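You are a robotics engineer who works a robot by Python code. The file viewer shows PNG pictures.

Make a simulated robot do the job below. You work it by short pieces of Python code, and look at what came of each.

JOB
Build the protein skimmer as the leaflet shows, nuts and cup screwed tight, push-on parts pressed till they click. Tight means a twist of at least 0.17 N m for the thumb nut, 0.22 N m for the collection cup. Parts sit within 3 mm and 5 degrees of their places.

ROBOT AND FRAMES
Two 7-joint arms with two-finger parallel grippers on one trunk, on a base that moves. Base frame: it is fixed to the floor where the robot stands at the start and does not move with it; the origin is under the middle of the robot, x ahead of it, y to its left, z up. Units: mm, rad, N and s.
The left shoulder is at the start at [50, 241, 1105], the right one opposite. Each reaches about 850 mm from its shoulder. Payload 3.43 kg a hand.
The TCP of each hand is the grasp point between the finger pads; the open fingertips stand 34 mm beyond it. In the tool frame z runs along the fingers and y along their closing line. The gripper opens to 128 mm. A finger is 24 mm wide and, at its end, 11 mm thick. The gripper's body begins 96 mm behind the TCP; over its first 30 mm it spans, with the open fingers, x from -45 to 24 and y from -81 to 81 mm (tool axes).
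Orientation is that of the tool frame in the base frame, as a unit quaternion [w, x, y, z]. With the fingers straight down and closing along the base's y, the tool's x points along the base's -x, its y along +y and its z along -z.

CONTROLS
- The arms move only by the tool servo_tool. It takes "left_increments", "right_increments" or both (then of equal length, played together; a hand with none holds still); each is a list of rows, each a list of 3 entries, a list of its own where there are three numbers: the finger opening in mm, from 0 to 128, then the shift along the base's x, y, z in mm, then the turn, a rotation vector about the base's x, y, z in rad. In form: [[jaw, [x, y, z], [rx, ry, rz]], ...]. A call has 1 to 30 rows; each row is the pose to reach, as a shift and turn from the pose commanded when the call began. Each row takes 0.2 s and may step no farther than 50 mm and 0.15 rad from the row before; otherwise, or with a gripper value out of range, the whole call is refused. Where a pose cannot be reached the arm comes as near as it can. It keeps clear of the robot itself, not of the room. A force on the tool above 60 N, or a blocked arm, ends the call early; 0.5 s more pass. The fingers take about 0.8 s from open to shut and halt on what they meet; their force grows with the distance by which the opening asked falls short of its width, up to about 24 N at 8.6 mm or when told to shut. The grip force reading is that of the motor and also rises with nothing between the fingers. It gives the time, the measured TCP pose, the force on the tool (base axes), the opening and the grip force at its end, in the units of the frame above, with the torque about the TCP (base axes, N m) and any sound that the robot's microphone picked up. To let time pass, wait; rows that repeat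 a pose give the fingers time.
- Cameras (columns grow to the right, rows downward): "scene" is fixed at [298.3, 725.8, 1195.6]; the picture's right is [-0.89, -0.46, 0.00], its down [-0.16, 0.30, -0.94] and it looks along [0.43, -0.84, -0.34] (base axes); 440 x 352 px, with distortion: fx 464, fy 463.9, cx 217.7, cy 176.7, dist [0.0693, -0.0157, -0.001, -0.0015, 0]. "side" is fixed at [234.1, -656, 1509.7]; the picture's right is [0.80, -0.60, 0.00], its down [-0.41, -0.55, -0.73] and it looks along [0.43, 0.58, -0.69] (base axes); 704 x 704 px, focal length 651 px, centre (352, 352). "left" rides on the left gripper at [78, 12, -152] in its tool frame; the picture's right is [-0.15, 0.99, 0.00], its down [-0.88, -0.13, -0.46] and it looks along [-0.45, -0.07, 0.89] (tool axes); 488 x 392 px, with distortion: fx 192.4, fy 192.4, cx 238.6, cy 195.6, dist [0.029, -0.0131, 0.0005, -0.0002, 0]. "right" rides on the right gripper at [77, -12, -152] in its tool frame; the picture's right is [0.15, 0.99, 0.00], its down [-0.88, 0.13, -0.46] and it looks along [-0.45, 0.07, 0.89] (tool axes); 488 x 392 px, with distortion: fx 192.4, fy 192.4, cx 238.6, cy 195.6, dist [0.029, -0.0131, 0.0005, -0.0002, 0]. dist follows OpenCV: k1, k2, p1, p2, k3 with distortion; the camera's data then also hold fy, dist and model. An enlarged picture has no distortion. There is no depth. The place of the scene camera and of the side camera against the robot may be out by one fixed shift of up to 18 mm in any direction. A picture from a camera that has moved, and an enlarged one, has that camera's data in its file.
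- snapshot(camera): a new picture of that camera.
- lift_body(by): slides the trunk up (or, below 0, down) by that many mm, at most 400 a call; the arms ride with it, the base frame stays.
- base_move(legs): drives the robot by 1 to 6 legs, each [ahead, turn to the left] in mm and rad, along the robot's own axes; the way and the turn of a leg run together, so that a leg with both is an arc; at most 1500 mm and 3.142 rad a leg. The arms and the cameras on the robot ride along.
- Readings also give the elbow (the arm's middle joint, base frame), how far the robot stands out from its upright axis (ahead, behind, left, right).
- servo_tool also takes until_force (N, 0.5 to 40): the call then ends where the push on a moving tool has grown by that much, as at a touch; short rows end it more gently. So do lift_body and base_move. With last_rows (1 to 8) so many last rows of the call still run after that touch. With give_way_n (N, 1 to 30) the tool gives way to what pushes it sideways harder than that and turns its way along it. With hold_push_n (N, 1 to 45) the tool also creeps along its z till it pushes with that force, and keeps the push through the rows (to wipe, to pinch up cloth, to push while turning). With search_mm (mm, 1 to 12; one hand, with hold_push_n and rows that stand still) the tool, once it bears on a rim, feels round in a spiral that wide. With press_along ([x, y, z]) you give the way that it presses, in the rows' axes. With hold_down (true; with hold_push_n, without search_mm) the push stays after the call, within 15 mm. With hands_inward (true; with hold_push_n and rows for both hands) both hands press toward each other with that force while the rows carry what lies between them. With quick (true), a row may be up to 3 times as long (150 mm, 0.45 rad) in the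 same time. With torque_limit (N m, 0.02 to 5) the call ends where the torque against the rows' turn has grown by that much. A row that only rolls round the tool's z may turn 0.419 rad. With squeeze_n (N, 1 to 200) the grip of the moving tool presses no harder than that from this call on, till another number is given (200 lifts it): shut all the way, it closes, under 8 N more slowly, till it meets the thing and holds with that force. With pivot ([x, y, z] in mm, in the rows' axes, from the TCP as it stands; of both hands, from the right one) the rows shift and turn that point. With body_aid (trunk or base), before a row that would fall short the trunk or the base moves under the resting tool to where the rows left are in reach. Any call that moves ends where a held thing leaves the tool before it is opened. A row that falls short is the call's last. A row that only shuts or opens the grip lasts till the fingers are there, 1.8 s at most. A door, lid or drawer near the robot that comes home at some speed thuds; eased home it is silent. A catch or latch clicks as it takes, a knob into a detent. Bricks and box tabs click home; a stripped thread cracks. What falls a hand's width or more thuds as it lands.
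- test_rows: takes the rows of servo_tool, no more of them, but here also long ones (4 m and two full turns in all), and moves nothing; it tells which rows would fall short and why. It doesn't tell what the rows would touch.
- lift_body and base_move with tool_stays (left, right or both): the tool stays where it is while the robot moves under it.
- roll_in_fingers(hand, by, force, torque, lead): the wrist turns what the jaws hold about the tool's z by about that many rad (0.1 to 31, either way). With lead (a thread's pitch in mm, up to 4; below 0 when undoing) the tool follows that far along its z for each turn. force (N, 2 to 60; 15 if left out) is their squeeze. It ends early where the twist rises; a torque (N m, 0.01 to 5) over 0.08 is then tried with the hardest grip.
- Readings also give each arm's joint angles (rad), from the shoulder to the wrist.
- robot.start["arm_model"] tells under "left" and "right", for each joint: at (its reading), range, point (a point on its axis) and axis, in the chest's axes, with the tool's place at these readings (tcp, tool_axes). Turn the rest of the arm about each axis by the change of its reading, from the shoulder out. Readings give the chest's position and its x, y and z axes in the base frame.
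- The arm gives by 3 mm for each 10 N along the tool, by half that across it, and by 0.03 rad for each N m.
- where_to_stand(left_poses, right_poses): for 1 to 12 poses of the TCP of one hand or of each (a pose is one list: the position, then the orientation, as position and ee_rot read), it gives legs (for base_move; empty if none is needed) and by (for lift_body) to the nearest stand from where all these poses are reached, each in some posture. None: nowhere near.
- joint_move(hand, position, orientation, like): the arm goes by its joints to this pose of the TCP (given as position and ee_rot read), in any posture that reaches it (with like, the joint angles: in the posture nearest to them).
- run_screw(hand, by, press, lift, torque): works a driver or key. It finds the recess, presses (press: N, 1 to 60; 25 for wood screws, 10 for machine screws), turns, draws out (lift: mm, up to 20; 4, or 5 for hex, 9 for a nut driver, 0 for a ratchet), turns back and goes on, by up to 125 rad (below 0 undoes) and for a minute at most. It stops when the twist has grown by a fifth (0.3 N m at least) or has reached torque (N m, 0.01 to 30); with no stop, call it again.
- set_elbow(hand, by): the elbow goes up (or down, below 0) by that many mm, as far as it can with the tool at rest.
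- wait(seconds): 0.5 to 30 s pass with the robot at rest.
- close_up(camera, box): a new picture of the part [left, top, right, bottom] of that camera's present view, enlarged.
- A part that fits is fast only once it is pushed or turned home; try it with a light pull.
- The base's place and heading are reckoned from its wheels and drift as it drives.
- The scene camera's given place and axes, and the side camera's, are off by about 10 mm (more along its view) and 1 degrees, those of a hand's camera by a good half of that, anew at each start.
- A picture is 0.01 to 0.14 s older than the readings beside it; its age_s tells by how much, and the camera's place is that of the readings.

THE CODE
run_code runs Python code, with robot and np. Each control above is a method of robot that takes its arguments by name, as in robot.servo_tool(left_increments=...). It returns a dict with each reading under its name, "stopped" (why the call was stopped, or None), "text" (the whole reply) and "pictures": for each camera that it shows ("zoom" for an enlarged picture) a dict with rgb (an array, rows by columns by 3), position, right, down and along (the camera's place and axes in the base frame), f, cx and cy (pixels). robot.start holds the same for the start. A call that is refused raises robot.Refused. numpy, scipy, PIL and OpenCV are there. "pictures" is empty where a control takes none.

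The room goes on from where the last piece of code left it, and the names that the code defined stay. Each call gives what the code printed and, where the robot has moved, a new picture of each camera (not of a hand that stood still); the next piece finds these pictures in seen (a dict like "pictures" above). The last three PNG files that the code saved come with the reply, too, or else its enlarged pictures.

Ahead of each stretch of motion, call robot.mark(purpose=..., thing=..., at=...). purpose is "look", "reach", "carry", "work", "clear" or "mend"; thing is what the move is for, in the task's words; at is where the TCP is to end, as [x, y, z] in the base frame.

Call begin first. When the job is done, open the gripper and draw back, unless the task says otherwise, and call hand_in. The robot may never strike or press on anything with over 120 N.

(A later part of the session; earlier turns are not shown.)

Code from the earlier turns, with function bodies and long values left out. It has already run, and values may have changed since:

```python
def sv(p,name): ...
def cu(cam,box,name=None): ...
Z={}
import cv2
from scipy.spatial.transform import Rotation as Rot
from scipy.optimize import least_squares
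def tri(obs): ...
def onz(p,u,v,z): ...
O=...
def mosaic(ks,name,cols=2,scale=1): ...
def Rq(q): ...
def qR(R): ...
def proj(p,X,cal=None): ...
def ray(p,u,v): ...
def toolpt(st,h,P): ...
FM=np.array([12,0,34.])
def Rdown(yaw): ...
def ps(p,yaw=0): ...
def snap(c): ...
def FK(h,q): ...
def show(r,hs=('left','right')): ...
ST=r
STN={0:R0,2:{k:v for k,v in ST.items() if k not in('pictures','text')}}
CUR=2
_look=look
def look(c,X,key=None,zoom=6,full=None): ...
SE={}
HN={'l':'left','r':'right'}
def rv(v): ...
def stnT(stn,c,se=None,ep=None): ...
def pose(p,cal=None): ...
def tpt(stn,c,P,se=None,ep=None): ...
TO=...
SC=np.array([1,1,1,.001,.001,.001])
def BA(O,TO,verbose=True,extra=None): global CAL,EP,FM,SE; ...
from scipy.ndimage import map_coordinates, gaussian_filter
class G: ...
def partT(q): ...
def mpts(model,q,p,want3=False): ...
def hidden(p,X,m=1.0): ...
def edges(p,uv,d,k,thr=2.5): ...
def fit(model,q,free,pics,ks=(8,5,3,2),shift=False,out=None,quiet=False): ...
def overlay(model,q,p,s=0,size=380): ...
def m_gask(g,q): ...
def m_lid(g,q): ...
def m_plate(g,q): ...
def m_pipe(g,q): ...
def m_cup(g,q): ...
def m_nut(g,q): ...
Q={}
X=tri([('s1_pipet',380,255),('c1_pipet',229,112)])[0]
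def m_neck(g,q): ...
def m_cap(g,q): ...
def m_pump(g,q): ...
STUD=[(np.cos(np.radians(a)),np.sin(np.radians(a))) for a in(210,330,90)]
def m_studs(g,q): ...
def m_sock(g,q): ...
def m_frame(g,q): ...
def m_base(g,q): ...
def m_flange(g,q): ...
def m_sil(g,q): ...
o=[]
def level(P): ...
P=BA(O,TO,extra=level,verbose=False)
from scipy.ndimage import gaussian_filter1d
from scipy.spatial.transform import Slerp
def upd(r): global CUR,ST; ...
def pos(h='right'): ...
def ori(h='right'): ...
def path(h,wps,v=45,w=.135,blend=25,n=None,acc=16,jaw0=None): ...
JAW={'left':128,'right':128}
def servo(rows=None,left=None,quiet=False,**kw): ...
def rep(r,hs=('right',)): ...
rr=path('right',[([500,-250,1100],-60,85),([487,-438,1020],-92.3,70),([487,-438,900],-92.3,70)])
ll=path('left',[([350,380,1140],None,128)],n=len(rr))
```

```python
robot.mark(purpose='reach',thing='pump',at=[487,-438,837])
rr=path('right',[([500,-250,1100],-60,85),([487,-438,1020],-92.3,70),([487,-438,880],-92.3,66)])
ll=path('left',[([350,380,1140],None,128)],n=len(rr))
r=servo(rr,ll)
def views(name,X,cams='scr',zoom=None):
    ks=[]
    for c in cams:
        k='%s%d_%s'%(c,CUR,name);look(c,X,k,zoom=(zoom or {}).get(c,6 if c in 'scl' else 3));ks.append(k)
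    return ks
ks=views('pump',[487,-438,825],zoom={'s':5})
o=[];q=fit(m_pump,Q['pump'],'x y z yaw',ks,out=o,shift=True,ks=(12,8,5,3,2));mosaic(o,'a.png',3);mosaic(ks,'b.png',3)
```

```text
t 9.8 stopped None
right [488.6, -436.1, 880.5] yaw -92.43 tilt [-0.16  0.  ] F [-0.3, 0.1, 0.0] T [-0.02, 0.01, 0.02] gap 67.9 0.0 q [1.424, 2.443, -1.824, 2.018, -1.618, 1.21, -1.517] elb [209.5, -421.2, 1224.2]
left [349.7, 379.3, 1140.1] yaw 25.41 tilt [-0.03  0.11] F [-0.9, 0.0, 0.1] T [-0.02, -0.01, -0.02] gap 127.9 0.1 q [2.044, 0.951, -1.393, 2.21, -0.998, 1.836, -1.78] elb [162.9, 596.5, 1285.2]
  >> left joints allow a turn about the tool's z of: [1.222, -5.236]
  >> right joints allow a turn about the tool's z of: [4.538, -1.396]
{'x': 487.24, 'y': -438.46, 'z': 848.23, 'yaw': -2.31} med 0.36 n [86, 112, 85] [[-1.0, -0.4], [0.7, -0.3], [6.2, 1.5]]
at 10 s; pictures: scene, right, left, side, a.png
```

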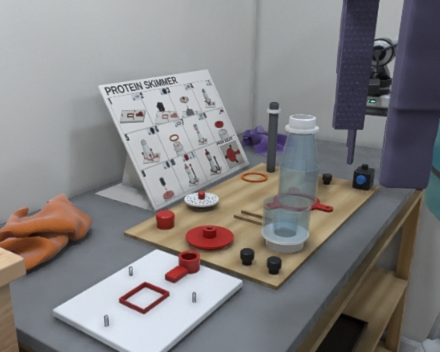

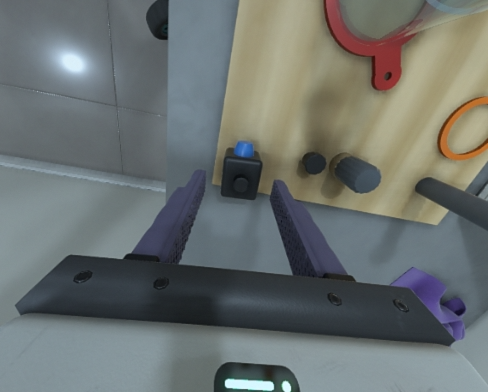

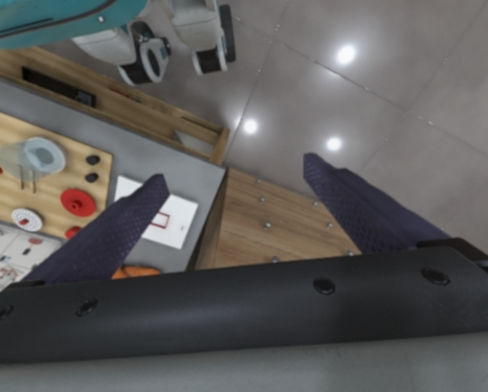

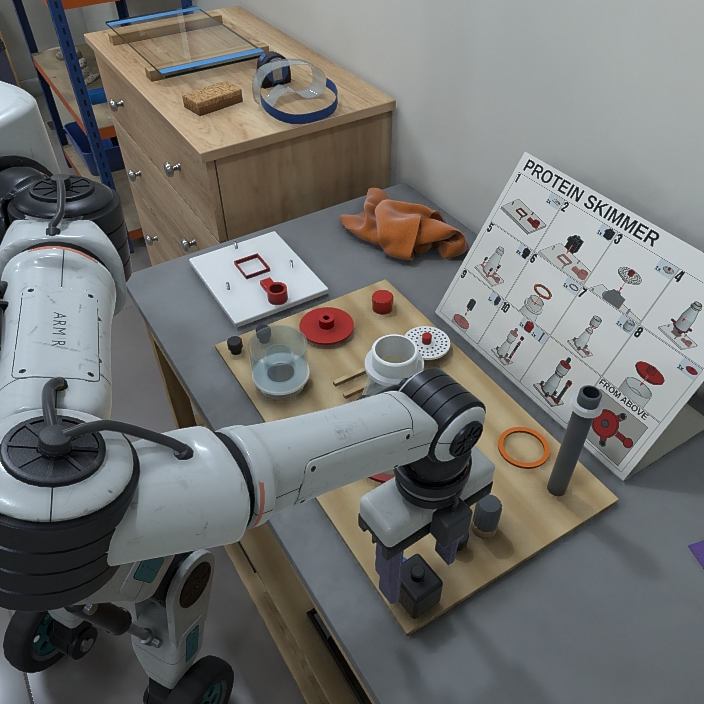

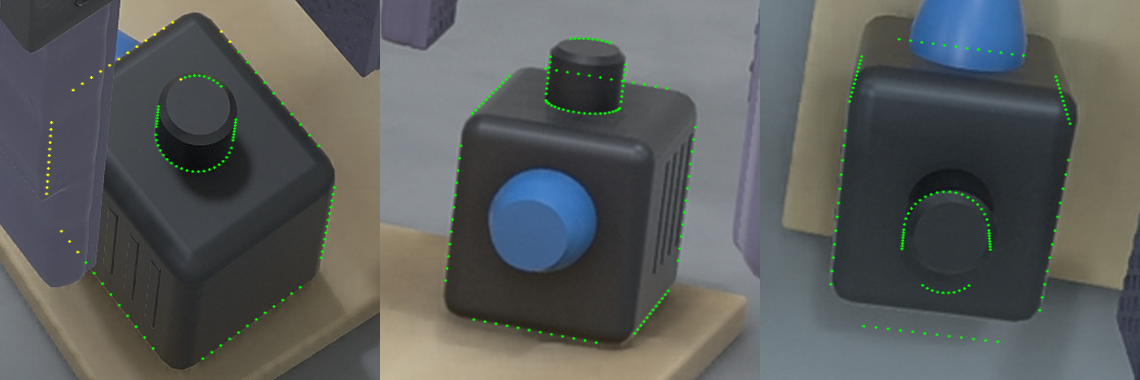

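```python
def coarse(model,q,p,rng=30):
    """picture shift that best lays the model on the edges"""
    if isinstance(p,str):p=Z[p]
    im=gaussian_filter(np.sqrt(p['rgb'].astype('float32')*255),(1.5,1.5,0));gy,gx=np.gradient(im,axis=(0,1))
    uv,d,X=mpts(model,q,p,True);ok=~hidden(p,X);uv=uv[ok];d=d[ok];H,W=im.shape[:2]
    s=np.arange(-rng,rng+1);du,dv=np.meshgrid(s,s)
    U=np.round(uv[:,0]).astype(int)[:,None,None]+du;V=np.round(uv[:,1]).astype(int)[:,None,None]+dv
    ins=(U>=0)&(U<W)&(V>=0)&(V<H);U=U.clip(0,W-1);V=V.clip(0,H-1)
    g=np.linalg.norm(-d[:,1,None,None,None]*gx[V,U]+d[:,0,None,None,None]*gy[V,U],axis=-1)
    sc=(np.sqrt(g)*ins).sum(0);i=np.unravel_index(sc.argmax(),sc.shape)
    return np.array([du[i],dv[i]],float)
def pobs(model,q,k,out=None,rng=30):
    """where the model's origin lies in one picture"""
    p=Z[k];s=coarse(model,q,p,rng);uv,d,X=mpts(model,q,p,True);h=hidden(p,X)
    for kk in(4,3,2):
        e,n,ok=edges(p,uv+s,d,kk);ok&=~h
        s=least_squares(lambda s:((uv+s-e)*n).sum(1)[ok],s,loss='cauchy').x
    if out is not None: out.append(overlay(model,q,p,s))
    print(k,s.round(1),int(ok.sum()),end='; ')
    return (k,)+tuple(proj(p,np.array([q['x'],q['y'],q['z']]))+s)
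def setp(q,X): return dict(q,x=X[0],y=X[1],z=X[2])
for n in ['gask','neck','lid','plate','cap','cup','base','flange']: Q[n]=setp(Q[n],P['f_'+n])
o=[]
O['f_pump']=[pobs(m_pump,Q['pump'],k,o) for k in ['s1_pump','c1_pump',ks[2]]];O.pop('pumptop')
k=views('gask',P['f_gask'],'r',{'r':4})[0];O['f_gask'].append(pobs(m_gask,Q['gask'],k,o,50))
k=views('fl',[610,-290,793],'r',{'r':3})[0];O['f_flange'].append(pobs(m_flange,Q['flange'],k,o,50))
k=views('nut3',P['nut3'],'r',{'r':4})[0];O['nut3'].append(pobs(m_nut,setp(Q['nut1'],P['nut3']),k,o,30))
mosaic(o,'a.png',3)
kf=views('fing',toolpt(ST,'right',[0,0,34]),zoom={'r':4});mosaic(kf,'b.png',3)
for k in kf: print(k,[(x,y,proj(k,tpt(CUR,'r',[x*FM[0],y*(ST['right_finger_gap']/2+FM[1]),34])).round().tolist()) for x in(1,-1) for y in (-1,1)])
```

```text
s1_pump [-0.1 -0.1] 118; c1_pump [0.2 0. ] 112; r3_pump [  8.4 -10.1] 106; r3_gask [ 15.6 -13. ] 75; r3_fl [ 11.8 -12.8] 42; r3_nut3 [ 13.6 -10.8] 36; s3_fing [(1, -1, [165.0, 405.0]), (1, 1, [454.0, 209.0]), (-1, -1, [242.0, 504.0]), (-1, 1, [534.0, 300.0])]
c3_fing [(1, -1, [300.0, 198.0]), (1, 1, [127.0, 170.0]), (-1, -1, [313.0, 183.0]), (-1, 1, [142.0, 156.0])]
r3_fing [(1, -1, [112.0, 138.0]), (1, 1, [388.0, 172.0]), (-1, -1, [107.0, 221.0]), (-1, 1, [369.0, 252.0])]
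at 10 s; pictures: a.png
```

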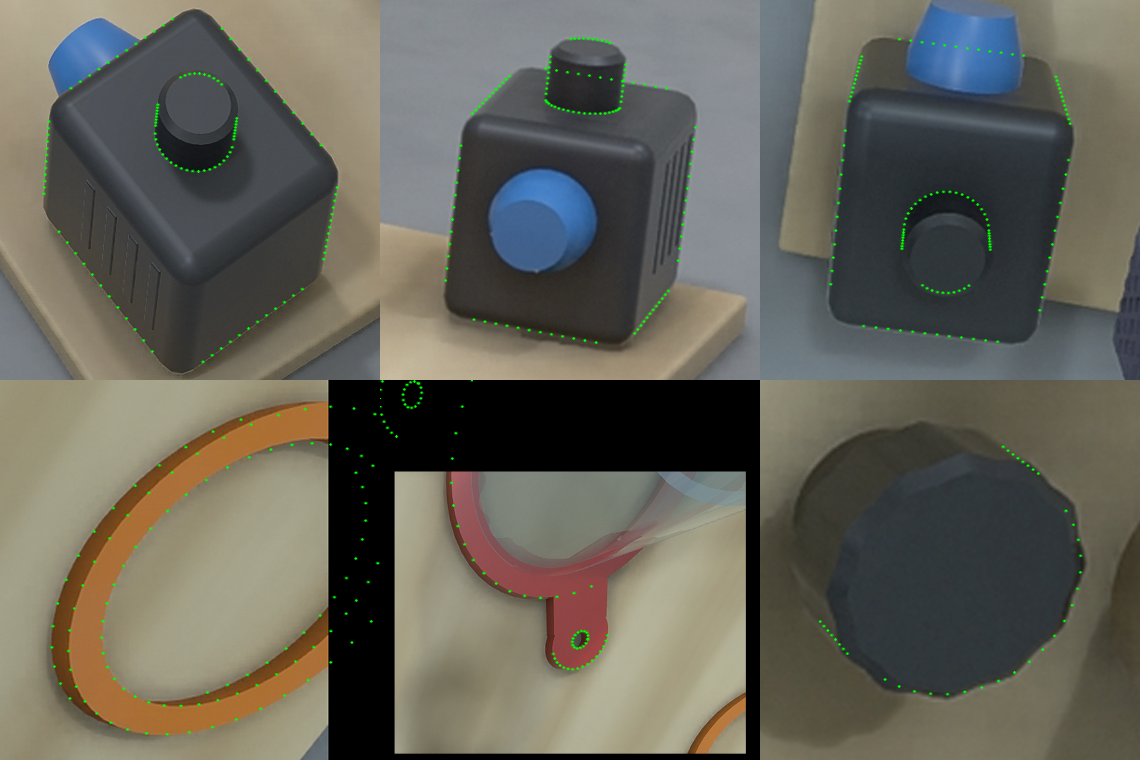

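View /workdir/runs/start0/b.png

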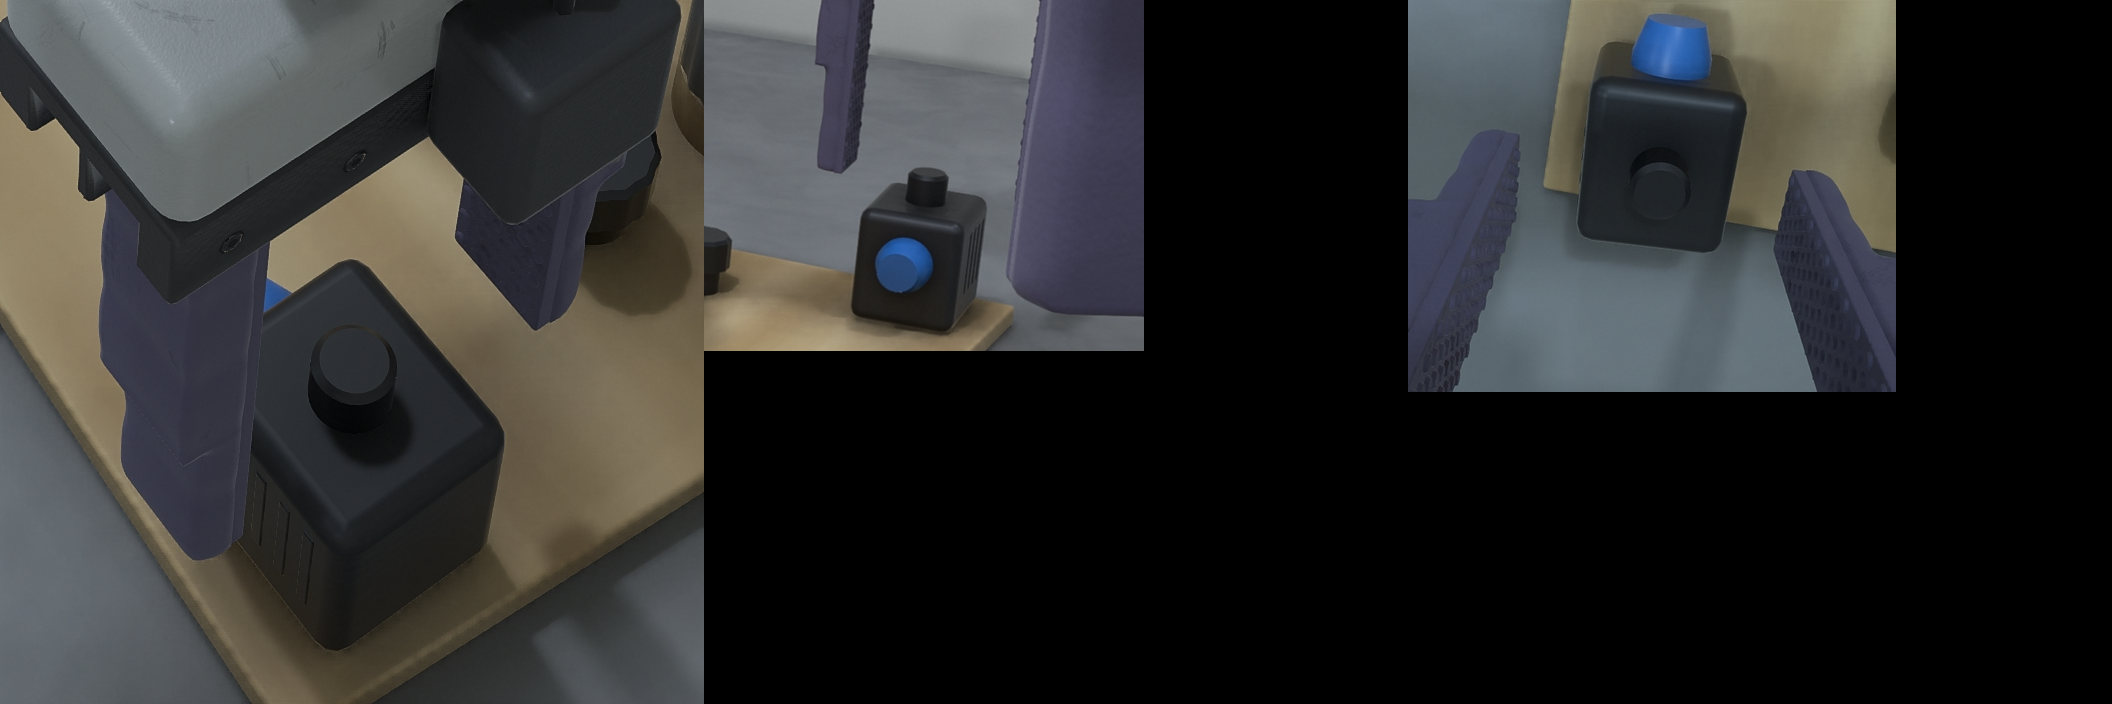

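```python
TO+=[('s3_fing',456,238,'r',1,1),('s3_fing',536,331,'r',-1,1),('s3_fing',242,540,'r',-1,-1),('c3_fing',140,171,'r',1,1),('c3_fing',155,157,'r',-1,1),
('r3_fing',112,135,'r',1,-1),('r3_fing',385,171,'r',1,1),('r3_fing',365,250,'r',-1,1)]
P=BA(O,TO,extra=level)
```

```text
studA_top [600.6 202.1 810.7] [('s_b', -0.5, -0.3), ('c_b', -0.3, 0.3), ('l_b', -0.4, 0.1), ('r2_', -0.3, -0.1)]
studB_top [727.7 188.  810.7] [('s_b', 0.0, 0.4), ('c_b', -0.0, -0.7), ('l_b', 0.2, -0.5), ('r2_', 0.1, 0.5)]
studC_top [676.3 305.2 810.6] [('s_b', -0.7, 0.2), ('c_b', 0.1, 0.1), ('r2_', -0.9, 0.8)]
sock [656.5 124.3 818.3] [('s_b', -0.2, 0.1), ('c_b', 0.7, 0.4), ('l_b', -0.1, -0.0), ('r_c', -0.6, 0.4), ('r2_', 0.1, 1.1)]
lid [681.4  10.6 815.5] [('s_b', 0.1, 0.0), ('c_c', 0.2, 0.1), ('l_c', 0.1, -0.3), ('r_c', 0.1, 0.5), ('r2_', -0.0, -0.0)]
nut1 [532.5  57.  812.9] [('s_b', -0.4, 0.1), ('c_c', 0.2, 0.5), ('l_c', -1.0, 1.1), ('r2_', -0.0, 0.4)]
nut2 [584.1  52.5 812.8] [('s_b', -0.6, -0.3), ('c_c', 0.1, 0.1), ('l_c', -0.3, 0.7), ('r_c', 0.3, 0.3), ('r2_', -0.6, -0.2)]
nut3 [ 575.6 -416.   812.9] [('s_p', 0.3, 0.2), ('c_p', 0.2, 1.2), ('c_f', 0.4, -1.0), ('l_b', 0.2, -0.0), ('r2_', -0.0, 0.1), ('r3_', 0.1, -0.4)]
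plate [ 780.  -129.8  822.1] [('s_p', -0.5, 0.3), ('c_c', -0.1, 0.1), ('r2_', -0.8, 0.8)]
bh1 [ 526.6 -247.1  795.2] [('s_b', -0.3, -0.3), ('c_p', -0.4, -0.5), ('r_b', -0.2, 0.2), ('l_b', 0.1, -0.4), ('r2_', -0.2, -0.3)]
bh2 [ 630.2 -322.6  795.3] [('s_b', 0.3, 0.4), ('r_b', 0.5, 0.4), ('r_p', 0.4, -0.4)]
bh3 [ 643.5 -195.1  795.2] [('s_b', -0.1, 0.2), ('r_b', -0.0, -0.2), ('r2_', -0.1, 0.4)]
f_gask [ 754.1 -364.   793.2] [('s1_', -0.0, -0.0), ('c1_', -0.2, 0.1), ('r2_', -0.0, -0.3), ('r3_', 0.0, 0.0)]
f_neck [ 600.4 -255.   989. ] [('s1_', -0.0, 0.2), ('c2_', 0.5, -0.5), ('r2_', 0.2, 0.2)]
f_lid [681.4  10.6 815.8] [('s1_', 0.3, -0.1), ('c1_', 0.1, -0.0), ('r2_', 0.5, -0.1)]
f_plate [ 780.2 -129.6  822.4] [('s1_', 0.4, -0.2), ('c1_', 0.1, -0.0), ('r2_', 0.6, -0.4)]
f_cap [791.5  -3.3 816.4] [('s1_', 0.6, -0.3), ('c1_', 0.2, -0.0), ('r2_', 1.3, -0.4)]
f_cup [553.3 -48.9 871.1] [('s1_', 0.4, -0.0), ('c2_', 0.1, -0.1), ('r2_', 0.6, -0.2)]
f_base [668.3 232.1 795.1] [('s1_', 0.2, -0.1), ('s1_', 0.1, -0.1), ('c2_', 0.1, 0.0), ('r2_', 0.3, -0.5), ('l2_', 0.1, 0.2)]
f_flange [ 600.4 -255.   794.8] [('s_b', 0.8, 0.7), ('r2_', 0.0, -0.4), ('c2_', -0.1, 0.3), ('r3_', 0.4, -0.5)]
f_pump [ 489.8 -434.4  849.8] [('s1_', -0.7, 0.2), ('c1_', -0.1, -0.1), ('r3_', 1.3, 0.6)]
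l_f1 [-0.5 -2.2]; l_f1 [0.7 3.2]; l_f2 [ 0.4 -0.5]; l_f2 [0.4 0.1]; r_f1 [-0.6  0. ]; r_f1 [-2.4 -1.6]; r_f2 [-1.6 -1.2]; r_f2 [-2.6 -0.2]; r_lf [-0.5 -1.5]; r_lf [-1.7 -0.1]; s_fr [0.4 0.9]; s_fr [-0.1 -0.2]; s_fl [ 0.8 -0.1]; c_fl [-1.5  0.4]; c_fl [ 0.1 -0.4]; s2_fr [-0.7 -0.7]; c2_fr [2.4 0.1]; c2_fl [ 0.4 -0.2]; c2_fl [-3.5 -0.2]; r2_fl [ 0.8 -0.9]; r2_fl [-0.5 -0.4]; s3_fing [-0.3 -0.7]; s3_fing [-0.2 -1. ]; s3_fing [ 0.9 -5.2]; c3_fing [-3.3  0.3]; c3_fing [-3.   0.3]; r3_fing [0.1 1.7]; r3_fing [1. 1.]; r3_fing [1.8 2.1]; 
s [  3.16   5.1  -27.11] [-0.29  0.04  0.79]
c [ 9.89 -5.99 15.64] [ 0.69 -0.62 -0.94]
l [ 5.88  1.91 20.2 ] [-0.3  -0.12 -0.28]
r [-0.74 -5.03  1.11] [ 0.37 -0.04  0.52]
{(0, 'l'): [-0.4, -0.0, 0.9, 0.3, 0.7, -0.4], (0, 'r'): [0.5, 0.0, -0.2, -1.3, -0.8, -1.6], (2, 'l'): [-0.2, -0.1, 0.0, 0.5, -0.2, -0.4], (2, 'r'): [1.3, 0.8, -0.5, 3.5, -1.0, 1.1], (3, 'r'): [-0.4, -0.4, 0.1, 3.8, -1.0, 0.6]}
[11.64  0.78 33.99] [ 3.05  0.39 -0.43] 37.262344838858056
at 10 s; pictures: none, as the robot has not moved
```

```python
def hold(rows,jaw,n=1): return rows+[[jaw,rows[-1][1],rows[-1][2]] for _ in range(n)]
robot.mark(purpose='reach',thing='pump',at=[490,-434,839])
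r=servo(hold(path('right',[([490.2,-434.2,838.6],-92.3,62)]),0,2))
ks=views('pump',[490,-434,828],zoom={'s':5,'r':2.5})
Q['pump']=setp(Q['pump'],P['f_pump'])
o=[];[pobs(m_pump,Q['pump'],k,o) for k in ks];mosaic(o,'a.png',3)
```

```text
t 12.1 stopped None
right [489.2, -435.9, 838.5] yaw -92.43 tilt [0.24 0.08] F [0.0, -0.4, -0.8] T [-0.03, -0.01, 0.0] gap 41.7 23.6 q [1.471, 2.395, -1.969, 1.97, -1.688, 1.112, -1.494] elb [221.1, -428.2, 1206.0]
  >> right joints allow a turn about the tool's z of: [4.538, -1.396]
s4_pump [ 0.5 -2.1] 27; c4_pump [-0.8 -0.7] 100; r4_pump [ 3.4 -3.9] 99;
at 12 s; pictures: scene, right, side, a.png
```

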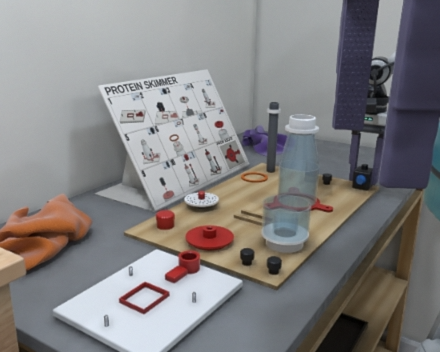

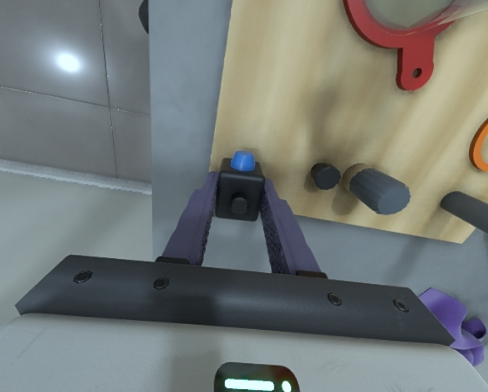

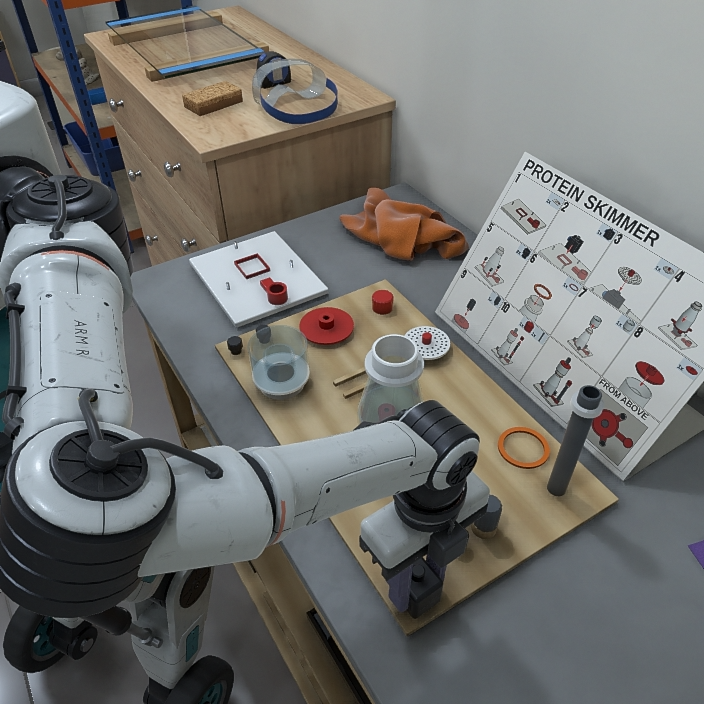

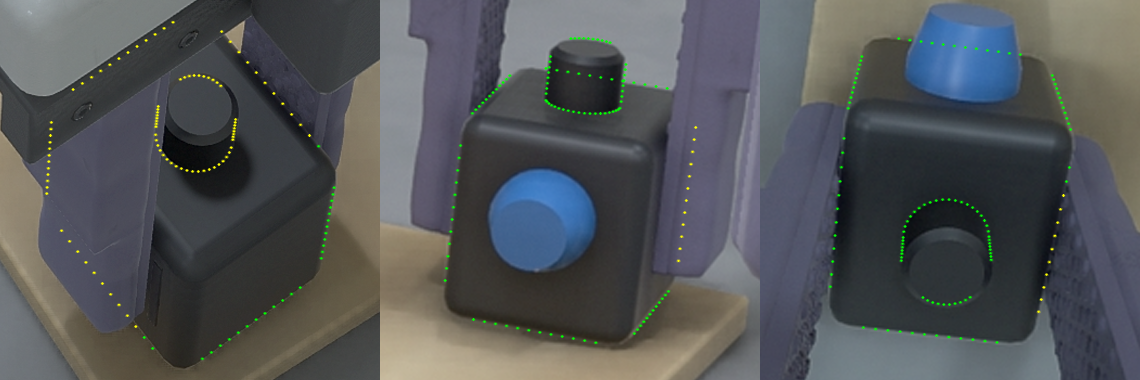

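```python
def intool(q,h='right'):
    R,t=partT(q);Rt=ori(h);return ((t-pos(h))@Rt).round(2)
def own(c='r'):
    p=snap(c);p['stn']=CUR;R=ori();return (p['position']-pos())@R, np.stack([p['right'],p['down'],p['along']])@R
print(own())
for k in ['r0','r2_lid','r3_pump','r4_pump']:
    p=Z[k];st=STN[p['stn']];R=Rq(st['right_ee_rot']);print(k,(p['position']-st['right_position'])@R,(1000*np.stack([p['right'],p['along']])@R).round(1).tolist())
q=fit(m_pump,Q['pump'],'x y yaw',[ks[2]]);print(intool(q))
kf=views('fing',toolpt(ST,'right',[0,0,34]),'r',zoom={'r':5});mosaic(kf,'a.png',1,2)
for k in kf: print(k,[(x,y,(2*proj(k,tpt(CUR,'r',[x*FM[0],y*(ST['right_finger_gap']/2+FM[1]),34]))).round().tolist()) for x in(1,-1) for y in (-1,1)])
print(ST['text'])
```

```text
(array([  78.39,   -9.08, -152.62]), array([[ 0.15,  0.99, -0.  ],
       [-0.88,  0.13, -0.46],
       [-0.45,  0.07,  0.89]]))
r0 [  76.1   -10.7  -152.22] [[146.8, 989.1, -1.1], [-451.8, 68.0, 889.5]]
r2_lid [  76.67  -11.83 -152.6 ] [[143.9, 989.6, 0.1], [-450.5, 65.4, 890.4]]
r3_pump [  76.21  -10.97 -150.77] [[145.6, 989.3, -0.1], [-452.1, 66.6, 889.5]]
r4_pump [  78.39   -9.08 -152.62] [[146.4, 989.2, -0.3], [-450.4, 67.0, 890.2]]
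{'x': 490.9, 'y': -432.75, 'yaw': -2.85} med 0.29 n [100] 
[  3.23   1.61 -11.25]
r4_fing [(1, -1, [292.0, 262.0]), (1, 1, [710.0, 316.0]), (-1, -1, [272.0, 465.0]), (-1, 1, [670.0, 514.0])]
t: 12.1
left_position: [349.9, 379.2, 1140.0]
left_ee_rot: [0.0, -0.22, 0.976, 0.001]
left_ft_force: [-0.3, -0.5, -0.1]
left_mean force: [0.4, 0.07, -0.12]
left_wrist_torque: [0.01, 0.01, 0.01]
left_finger_gap: 127.9
left_finger_force: 0.1
left_joint angles: [2.042, 0.951, -1.393, 2.21, -0.998, 1.836, -1.78]
left_elbow: [163.9, 597.8, 1287.5]
right_position: [489.2, -435.9, 838.5]
right_ee_rot: [0.001, 0.722, 0.692, 0.002]
right_ft_force: [0.0, -0.4, -0.8]
right_mean force: [0.06, 0.42, -0.31]
right_wrist_torque: [-0.03, -0.01, 0.0]
right_finger_gap: 41.7
right_finger_force: 23.6
right_joint angles: [1.471, 2.395, -1.969, 1.97, -1.688, 1.112, -1.494]
right_elbow: [221.1, -428.2, 1206.0]
right joints allow a turn about the tool's z of: [4.538, -1.396]
trunk travel left (down, up): [-366.0, 35.0]
robot x, y, heading: [171.5, 67.7, 0.443]
stands out: [344.0, 280.0, 544.0, 642.0]
chest position: [168.6, 65.2, 1195.0]
chest axes: [[0.9026, 0.4304, 0.0], [-0.4304, 0.9026, 0.0], [0.0, 0.0, 1.0]]
at 12 s; pictures: a.png
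```

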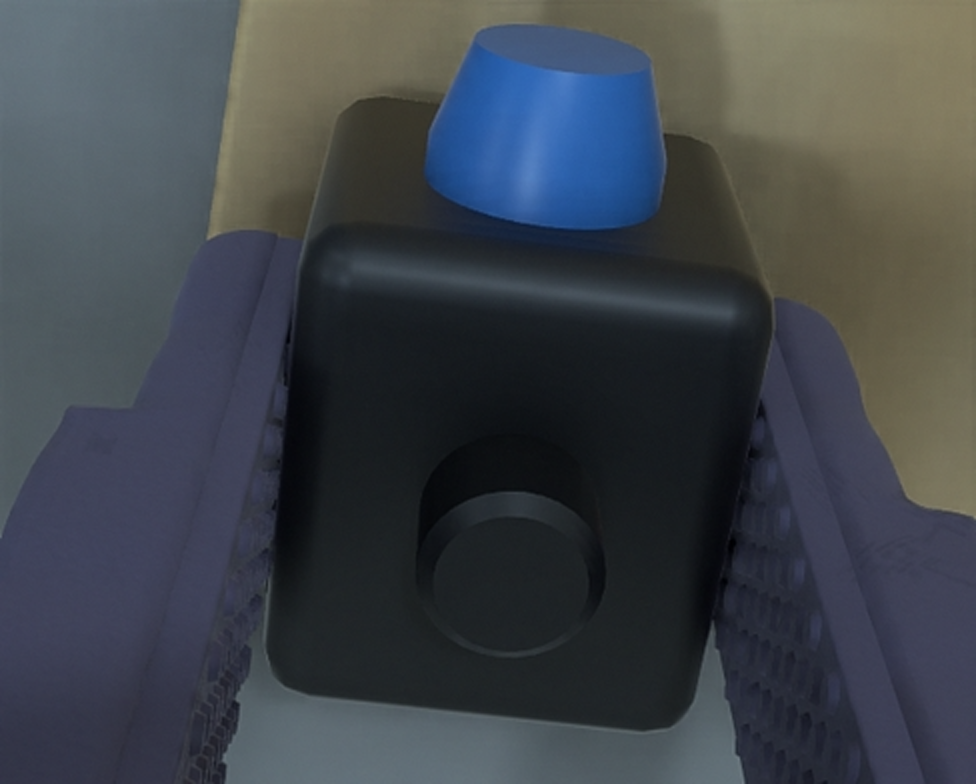

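```python
def orth(R):
    U,_,Vt=np.linalg.svd(R);return U@Vt
MT={'r':(np.array([76.8,-11.7,-152.]),orth(np.array([[.1457,.9893,0],[-.8806,.1297,-.4558],[-.4512,.0665,.8899]]).T)),
    'l':(np.array([77.6,11.7,-152.]),orth(np.array([[-.1457,.9893,0],[-.8806,-.1297,-.4558],[-.4512,-.0665,.8899]]).T))}
def tie(p):
    c=p['cam']
    if c not in 'lr' or p.get('tied'): return p
    st=STN[p['stn']];h=HN[c];t,Rm=MT[c]
    if not st.get('avg'+c):
        Rc=orth(np.stack([p['right'],p['down'],p['along']],1))@Rm.T;R=orth(Rc+Rq(st[h+'_ee_rot']))
        st[h+'_position']=(np.array(st[h+'_position'])+np.array(p['position'])-R@t)/2;st[h+'_ee_rot']=qR(R);st['avg'+c]=True
    R=Rq(st[h+'_ee_rot']);p['position']=st[h+'_position']+R@t;p['Rn']=R@Rm;p['tied']=True;return p
for k in Z: tie(Z[k])
def look(c,X,key=None,zoom=6,full=None):
    z=_look(c,X,key,zoom,full);z['stn']=CUR;return tie(z)
P=BA(O,TO,extra=level)
for n in ['gask','neck','lid','plate','cap','cup','base','flange','pump']: Q[n]=setp(Q[n],P['f_'+n])
def tcp(stn=None,c='r'):
    stn=CUR if stn is None else stn
    R,t=stnT(stn,c);return tpt(stn,c,[0,0,0]),R@Rq(STN[stn][HN[c]+'_ee_rot'])
def intool(q):
    p,R=tcp();return ((partT(q)[1]-p)@R).round(2)
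q=fit(m_pump,Q['pump'],'x y yaw',[ks[2]]);print(intool(q),tcp()[0],tcp(3)[0],tcp(2)[0])
```

```text
studA_top [601.  201.9 810.5] [('s_b', -0.5, -0.1), ('c_b', -0.3, 0.3), ('l_b', -0.4, 0.3), ('r2_', -0.2, -0.2)]
studB_top [728.1 187.9 810.5] [('s_b', 0.0, 0.5), ('c_b', 0.1, -0.6), ('l_b', 0.2, -0.3), ('r2_', 0.1, 0.7)]
studC_top [676.7 305.1 810.4] [('s_b', -0.6, 0.3), ('c_b', 0.2, 0.1), ('r2_', -0.6, 1.1)]
sock [656.9 124.2 818.2] [('s_b', -0.3, 0.1), ('c_b', 0.7, 0.3), ('l_b', 0.0, 0.1), ('r_c', -0.6, 0.3), ('r2_', 0.0, 1.0)]
lid [681.8  10.6 815.4] [('s_b', 0.0, 0.0), ('c_c', 0.2, 0.2), ('l_c', 0.3, -0.3), ('r_c', 0.1, 0.5), ('r2_', -0.2, -0.1)]
nut1 [532.9  56.9 812.8] [('s_b', -0.4, 0.0), ('c_c', -0.0, 0.4), ('l_c', -0.6, 1.2), ('r2_', -0.1, 0.1)]
nut2 [584.5  52.4 812.6] [('s_b', -0.6, -0.3), ('c_c', -0.0, 0.1), ('l_c', -0.1, 0.8), ('r_c', 0.4, 0.4), ('r2_', -0.8, -0.4)]
nut3 [ 576.2 -416.3  812.8] [('s_p', 0.8, 0.0), ('c_p', 0.3, 0.9), ('c_f', 0.5, -1.3), ('l_b', -0.0, 0.0), ('r2_', 0.2, 0.4), ('r3_', -0.5, -0.5)]
plate [ 780.6 -129.8  822. ] [('s_p', -0.5, 0.3), ('c_c', -0.1, 0.2), ('r2_', -0.9, 0.8)]
bh1 [ 527.1 -247.2  795. ] [('s_b', -0.2, -0.4), ('c_p', -0.3, -0.5), ('r_b', -0.2, 0.2), ('l_b', 0.5, -0.6), ('r2_', -0.3, -0.5)]
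bh2 [ 630.8 -322.8  795.1] [('s_b', 0.3, 0.3), ('r_b', 0.5, 0.4), ('r_p', 0.3, -0.5)]
bh3 [ 644.1 -195.2  795. ] [('s_b', -0.1, 0.2), ('r_b', -0.0, -0.3), ('r2_', -0.1, 0.4)]
f_gask [ 754.9 -364.2  793.1] [('s1_', 0.1, -0.2), ('c1_', 0.0, -0.2), ('r2_', 0.4, -0.2), ('r3_', -0.1, 0.1)]
f_neck [ 601.  -255.   988.8] [('s1_', -0.1, 0.4), ('c2_', -0.0, -0.3), ('r2_', -0.3, 0.1)]
f_lid [681.9  10.5 815.7] [('s1_', 0.2, -0.1), ('c1_', 0.1, 0.0), ('r2_', 0.3, -0.2)]
f_plate [ 780.8 -129.7  822.2] [('s1_', 0.3, -0.3), ('c1_', 0.1, 0.0), ('r2_', 0.4, -0.5)]
f_cap [792.1  -3.3 816.3] [('s1_', 0.6, -0.3), ('c1_', 0.3, 0.1), ('r2_', 1.0, -0.3)]
f_cup [553.7 -48.9 871. ] [('s1_', 0.2, -0.2), ('c2_', -0.2, 0.0), ('r2_', 0.3, -0.5)]
f_base [668.7 232.1 794.9] [('s1_', 0.2, -0.1), ('s1_', 0.1, -0.1), ('c2_', -0.1, 0.2), ('r2_', 0.6, -0.2), ('l2_', -0.4, -0.2)]
f_flange [ 600.9 -255.   794.6] [('s_b', 0.7, 0.4), ('r2_', 0.2, -0.3), ('c2_', -0.2, 0.3), ('r3_', 0.2, -0.8)]
f_pump [ 490.4 -434.7  849.5] [('s1_', -0.3, 0.2), ('c1_', 0.1, -0.3), ('r3_', 1.0, -0.0)]
l_f1 [-0.5 -1.3]; l_f1 [0.9 4. ]; l_f2 [-0.  -0.8]; l_f2 [ 0.4 -0.1]; r_f1 [0.6 1.5]; r_f1 [-1.2  0. ]; r_f2 [ 1.1 -0.1]; r_f2 [0.1 1.1]; r_lf [-0.2 -1.1]; r_lf [-1.3  0.4]; s_fr [0.2 0.3]; s_fr [-0.3 -0.9]; s_fl [0.7 0.3]; c_fl [-2.3  0.5]; c_fl [-0.7 -0.4]; s2_fr [0.3 0.5]; c2_fr [ 3.6 -1. ]; c2_fl [ 1.9 -0.1]; c2_fl [-2.3 -0.5]; r2_fl [ 0.2 -0.8]; r2_fl [-1.4 -0.2]; s3_fing [-1.1  0.3]; s3_fing [-1.  -0.2]; s3_fing [ 0.1 -4.5]; c3_fing [-2.9  1.2]; c3_fing [-2.6  0.9]; r3_fing [-0.4  0.1]; r3_fing [-0.5 -0.7]; r3_fing [0.5 0.2]; 
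s [  3.4    4.77 -27.53] [-0.31  0.05  0.78]
c [10.52 -6.15 15.41] [ 0.68 -0.69 -0.92]
l [ 5.25  2.97 20.23] [-0.23 -0.17 -0.34]
r [ 0.19 -4.42  1.56] [ 0.32 -0.05  0.52]
{(0, 'l'): [-0.3, 0.2, 0.7, 1.8, -0.5, -0.2], (0, 'r'): [0.3, -0.2, -0.4, -0.4, -1.1, -1.9], (2, 'l'): [-0.2, 0.0, 0.2, -0.5, 0.6, -0.6], (2, 'r'): [1.4, 0.1, -0.6, 1.0, -0.4, 0.3], (3, 'r'): [-0.4, -0.1, 0.1, 2.4, 0.1, 1.0]}
[11.65  0.83 34.  ] [ 2.94 -0.44  1.01] 32.373766035002376
{'x': 490.44, 'y': -434.3, 'yaw': -3.11} med 0.32 n [99] 
[  0.86  -0.12 -10.72] [ 490.56 -435.14  838.81] [ 488.6  -436.57  880.05] [ 539.89   31.74 1175.37]
at 12 s; pictures: none, as the robot has not moved
```

```python
Q['base']=fit(m_base,Q['base'],'x y z yaw Rs rs d ro hk a b hf w',['s1_frame','s1_sock','c2_frame','c1_sock'],ks=(4,3,2))
EST={'p':tcp()[0],'R':tcp()[1],'s':.5}
def pos(h='right'): return EST['p'].copy() if h=='right' else np.array(ST[h+'_position'],float)
def ori(h='right'): return EST['R'].copy() if h=='right' else Rq(ST[h+'_ee_rot'])
def track(r,rows=None,free=True):
    p=np.array(r['right_position']);R=Rq(r['right_ee_rot'])
    if free:
        d=np.array(rows[-1][1]) if rows else np.zeros(3);pp=EST['p']+d;Rp=(rv(rows[-1][2]) if rows else np.eye(3))@EST['R']
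        s2=EST['s']**2+(.15+.002*np.linalg.norm(d))**2
        if np.linalg.norm(pp-p)<4.5:
            k=s2/(s2+1);EST.update(p=pp+k*(p-pp),R=orth(Rp*(1-k)+R*k),s=np.sqrt(s2*(1-k)));return
    EST.update(p=p,R=R,s=1.)
def servo(rows=None,left=None,quiet=False,**kw):
    a={}
    if rows: a['right_increments']=rows;JAW['right']=rows[-1][0]
    if left: a['left_increments']=left;JAW['left']=left[-1][0]
    r=upd(robot.servo_tool(**a,**kw));track(r,rows,r['stopped'] is None and not(rows and ('hold_push_n' in kw or 'give_way_n' in kw)))
    if not quiet: rep(r,[h for h,x in(('right',rows),('left',left)) if x])
    if 'right_mean force' in r and not quiet: print('  mean F',r['right_mean force'])
    return r
def yawtilt(R): return round(float(np.degrees(np.arctan2(-R[1,0],-R[0,0]))),2),np.degrees(R[:2,2]).round(2)
def localize(items,out=None,ks=(10,6,3,2)):
    key=(CUR,'r');SE[key]=np.zeros(6);p0,Rr=tcp();e0=np.r_[EST['p']-p0,Rot.from_matrix(EST['R']@Rr.T).as_rotvec()]*.5;SE[key]=e0.copy()
    for k in ks:
        E=[]
        for m,q,pn in items:
            p=Z[pn];uv,d,X=mpts(m,q,p,True);e,n,ok=edges(p,uv,d,k);ok&=~hidden(p,X);E.append((p,X[ok],e[ok],n[ok]))
        def res(x):
            SE[key]=x*SC
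            return np.concatenate([((proj(p,X)-e)*n).sum(1)*.5 for p,X,e,n in E if len(X)]+[(x-e0/SC)/[.7,.7,.7,2.5,2.5,2.5]*.5])
        s=least_squares(res,SE[key]/SC,loss='cauchy',f_scale=max(.5,k/6));SE[key]=s.x*SC
    p,R=tcp();print('localized',p,yawtilt(R),'was',EST['p'],'med %.2f'%np.median(abs(2*s.fun)),[len(e[1]) for e in E]);EST.update(p=p,R=R,s=.25)
    if out is not None:
        for m,q,pn in items: out.append(overlay(m,q,pn))
def go(wps,test=True,**kw):
    rows=path('right',wps,**kw)
    for i in range(0,len(rows),30):
        if i: raise Exception('too long %d'%len(rows))
    t=robot.test_rows(right_increments=rows)['text']
    if t!='every row is in reach': raise Exception(t)
    return rows
B=np.array([Q['base'][k] for k in 'xyz']);BY=Q['base']['yaw']
tg=B+[0,0,60.8+14]-Rdown(BY-90)@np.array([.86,0,-10.7]);print(tg)
rows=go([([492,-432,900],None,0),([520,-385,1050],None,0),([590,-255,1080],None,0),([640,-80,1050],BY-90,0),([tg[0],tg[1]-10,930],None,0),(tg,None,0)])
robot.mark(purpose='carry',thing='pump',at=(tg-[0,0,14]).tolist())
r=servo(rows)
```

```text
{'x': 668.49, 'y': 232.14, 'z': 795.09, 'yaw': -6.18, 'Rs': 73.93, 'rs': 2.93, 'd': 108.03, 'ro': 17.93, 'hk': 23.76, 'a': 24.69, 'b': 27.91, 'hf': 7.38, 'w': 2.18} med 0.18 n [219, 220, 198, 67] 
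[668.4  231.28 859.19]
t 17.3 stopped None
right [666.7, 230.3, 858.1] yaw -95.91 tilt [-0.17 -0.15] F [0.5, -0.5, -2.1] T [-0.01, 0.02, -0.01] gap 41.7 23.9 q [1.295, 0.276, -1.463, 1.283, -1.833, 1.529, -0.023] elb [610.4, -66.0, 1111.4]
  >> right joints allow a turn about the tool's z of: [3.142, -2.967]
at 17 s; pictures: scene, right, side
```

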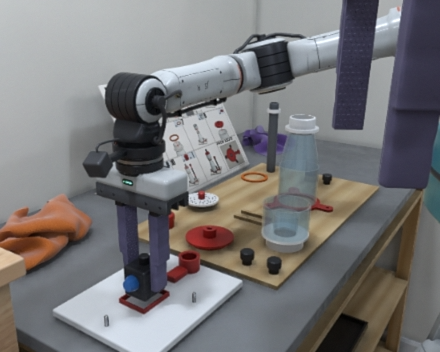

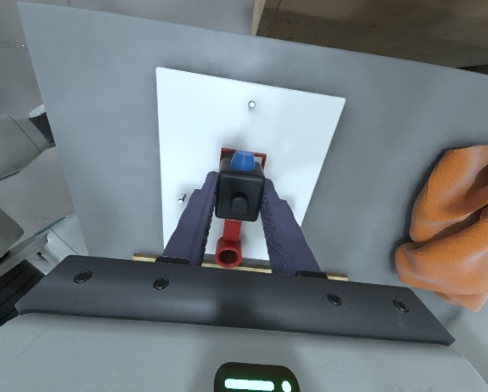

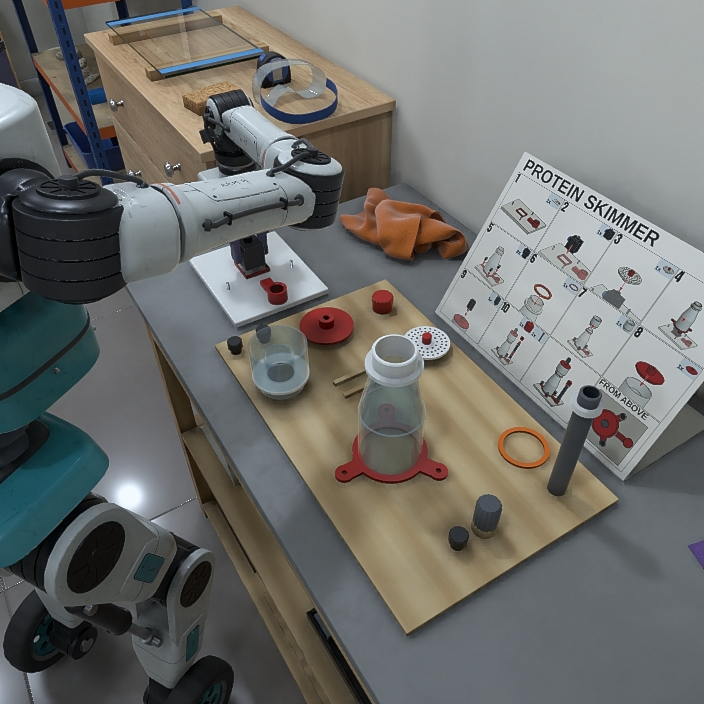

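```python
ks=views('pump',B+[0,0,25],zoom={'c':4,'r':2.5})
def stud(i,z=0): return B+rv([0,0,np.radians(BY)])@np.array([STUD[i][0]*74,STUD[i][1]*74,z])
SOCK=B+rv([0,0,np.radians(BY)])@np.array([0,-108,24.])
kA=views('A',stud(0,8),'r',{'r':6})[0];kC=views('C',stud(2,8),'r',{'r':6})[0];kS=views('S',SOCK,'r',{'r':6})[0]
o=[]
def m_stud(g,q): g.sil(2.93,1,13,n=10);g.circ(2.93,0,'front',n=8);g.circ(2.93,14.3,[(130,230)],n=8)
def m_studtop(g,q): g.circ(2.93,13,n=24)
localize([(m_stud,setp({},stud(0)),kA),(m_studtop,setp({},stud(2)),kC),(m_sock,Q['base'],kS)],o)
p,R=tcp();q0=setp(dict(Q['pump'],yaw=BY),p+R@[.86,0,-10.7]);print(p+R@[.86,0,-10.7])
q=fit(m_pump,q0,'x y z yaw rx ry',ks[:2],out=o)
q=fit(m_pump,q0,'x y z yaw',ks[:2])
q2=fit(m_pump,q0,'x y yaw',ks[2:],out=o);print(intool(q2),B)
mosaic(o,'a.png',3)
```

```text
localized [667.49 230.21 859.17] (-96.04, array([-0.18,  0.27])) was [667.17 230.57 858.4 ] med 0.37 [18, 17, 40]
[667.62 231.02 869.87]
{'x': 667.22, 'y': 230.77, 'z': 868.96, 'yaw': -4.72, 'rx': -0.03, 'ry': 0.88} med 0.33 n [81, 64] 
{'x': 666.93, 'y': 230.73, 'z': 869.02, 'yaw': -4.62} med 0.53 n [80, 70] 
{'x': 667.41, 'y': 231.0, 'yaw': -4.86} med 0.35 n [104] 
[  0.82  -0.2  -10.7 ] [668.49 232.14 795.09]
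at 17 s; pictures: a.png
```

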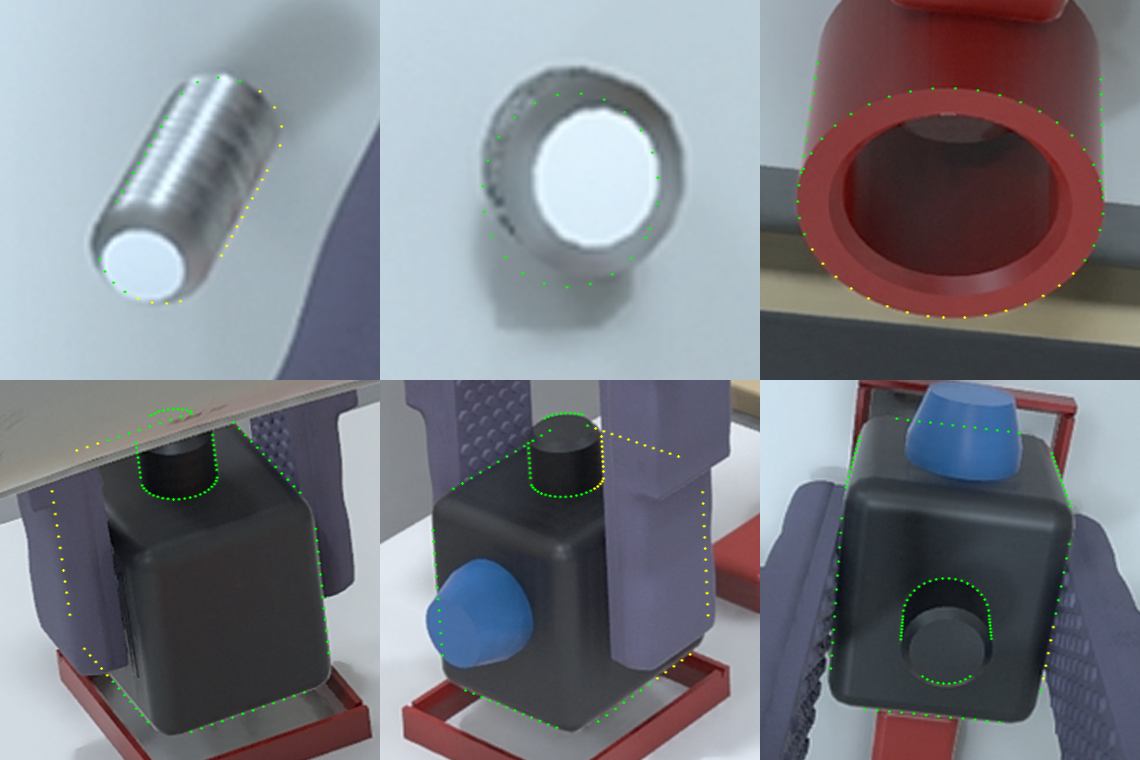

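```python
def down(dxy,dz,first=3,step=2,rot=(0,0,0),jaw=None,nfirst=2):
    jaw=JAW['right'] if jaw is None else jaw;rot=np.radians(rot)
    rows=[[jaw,[dxy[0]*f,dxy[1]*f,-first*(i+1)/nfirst],(rot*f).tolist()] for i,f in enumerate(np.minimum(1,np.arange(1,nfirst+1)/max(1,nfirst-.6)))]
    n=int(np.ceil((dz-first)/step))
    return rows+[[jaw,[dxy[0],dxy[1],-first-(dz-first)*(i+1)/n],rot.tolist()] for i in range(n)]
robot.mark(purpose='work',thing='pump',at=[668.5,231.5,845])
r=servo(down((1.8,1.35),19,rot=(0,0,-1.4)),until_force=12)
```

```text
t 19.5 stopped None
right [669.3, 231.9, 843.5] yaw -97.38 tilt [ 0.32 -0.02] F [-1.2, -3.7, 7.8] T [0.09, -0.07, -0.05] gap 41.7 24.3 q [1.274, 0.265, -1.471, 1.255, -1.85, 1.501, -0.01] elb [607.1, -62.8, 1106.4]
  >> right joints allow a turn about the tool's z of: [3.142, -2.967]
at 20 s; pictures: scene, right, side
```

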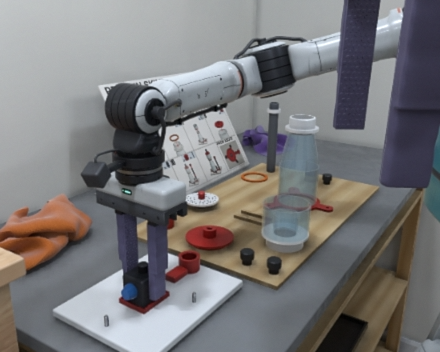

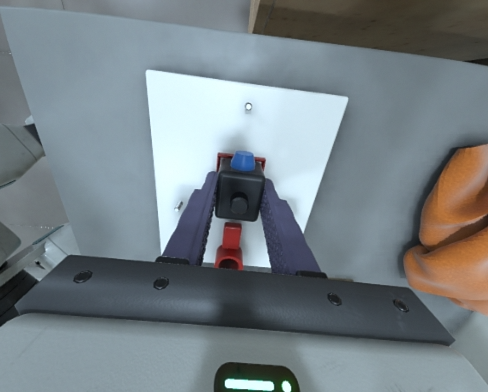

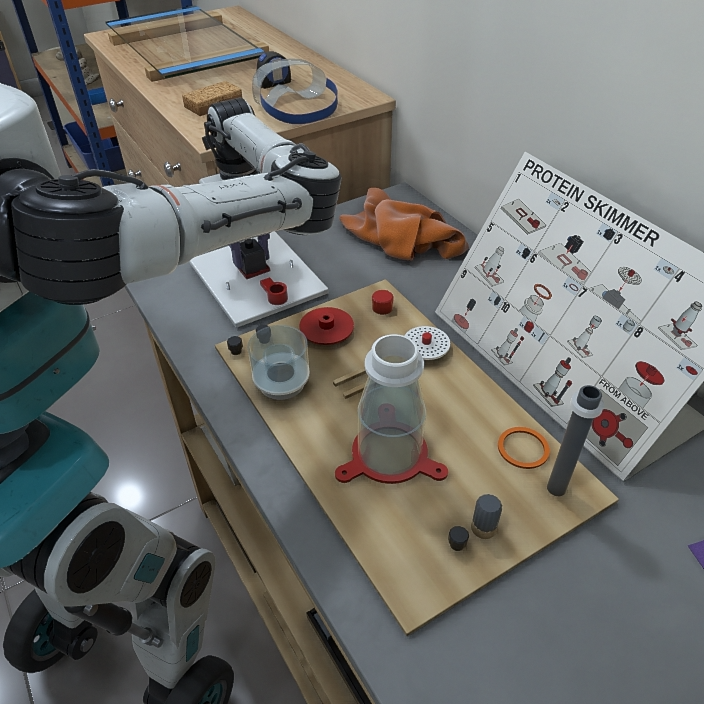

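```python
ks=views('pump',B+[0,0,25],zoom={'c':4,'r':2.5});o=[]
q0=setp(dict(Q['pump'],yaw=BY),B+[0,0,60.5])
q=fit(m_pump,q0,'x y z yaw rx ry',ks[:2],out=o)
q2=fit(m_pump,q0,'x y z yaw',ks[2:],out=o);print(intool(q2),B,EST)
qb=fit(m_studs,Q['base'],'x y z yaw',ks[:2],ks=(5,3,2))
mosaic(o,'a.png',3);mosaic(ks[:2],'b.png')
```

```text
{'x': 668.58, 'y': 232.32, 'z': 855.6, 'yaw': -8.38, 'rx': -2.91, 'ry': 0.58} med 0.41 n [79, 54] 
{'x': 669.68, 'y': 232.71, 'z': 854.51, 'yaw': -6.33} med 0.33 n [103] 
[  0.72  -0.14 -10.42] [668.49 232.14 795.09] {'p': array([669.29, 231.59, 840.46]), 'R': array([[ 0.13,  0.99, -0.  ],
       [ 0.99, -0.13,  0.  ],
       [ 0.  , -0.  , -1.  ]]), 's': np.float64(0.2986748356546059)}
{'x': 668.57, 'y': 232.11, 'z': 795.29, 'yaw': -6.19} med 0.19 n [51, 52]
at 20 s; pictures: a.png, b.png
```

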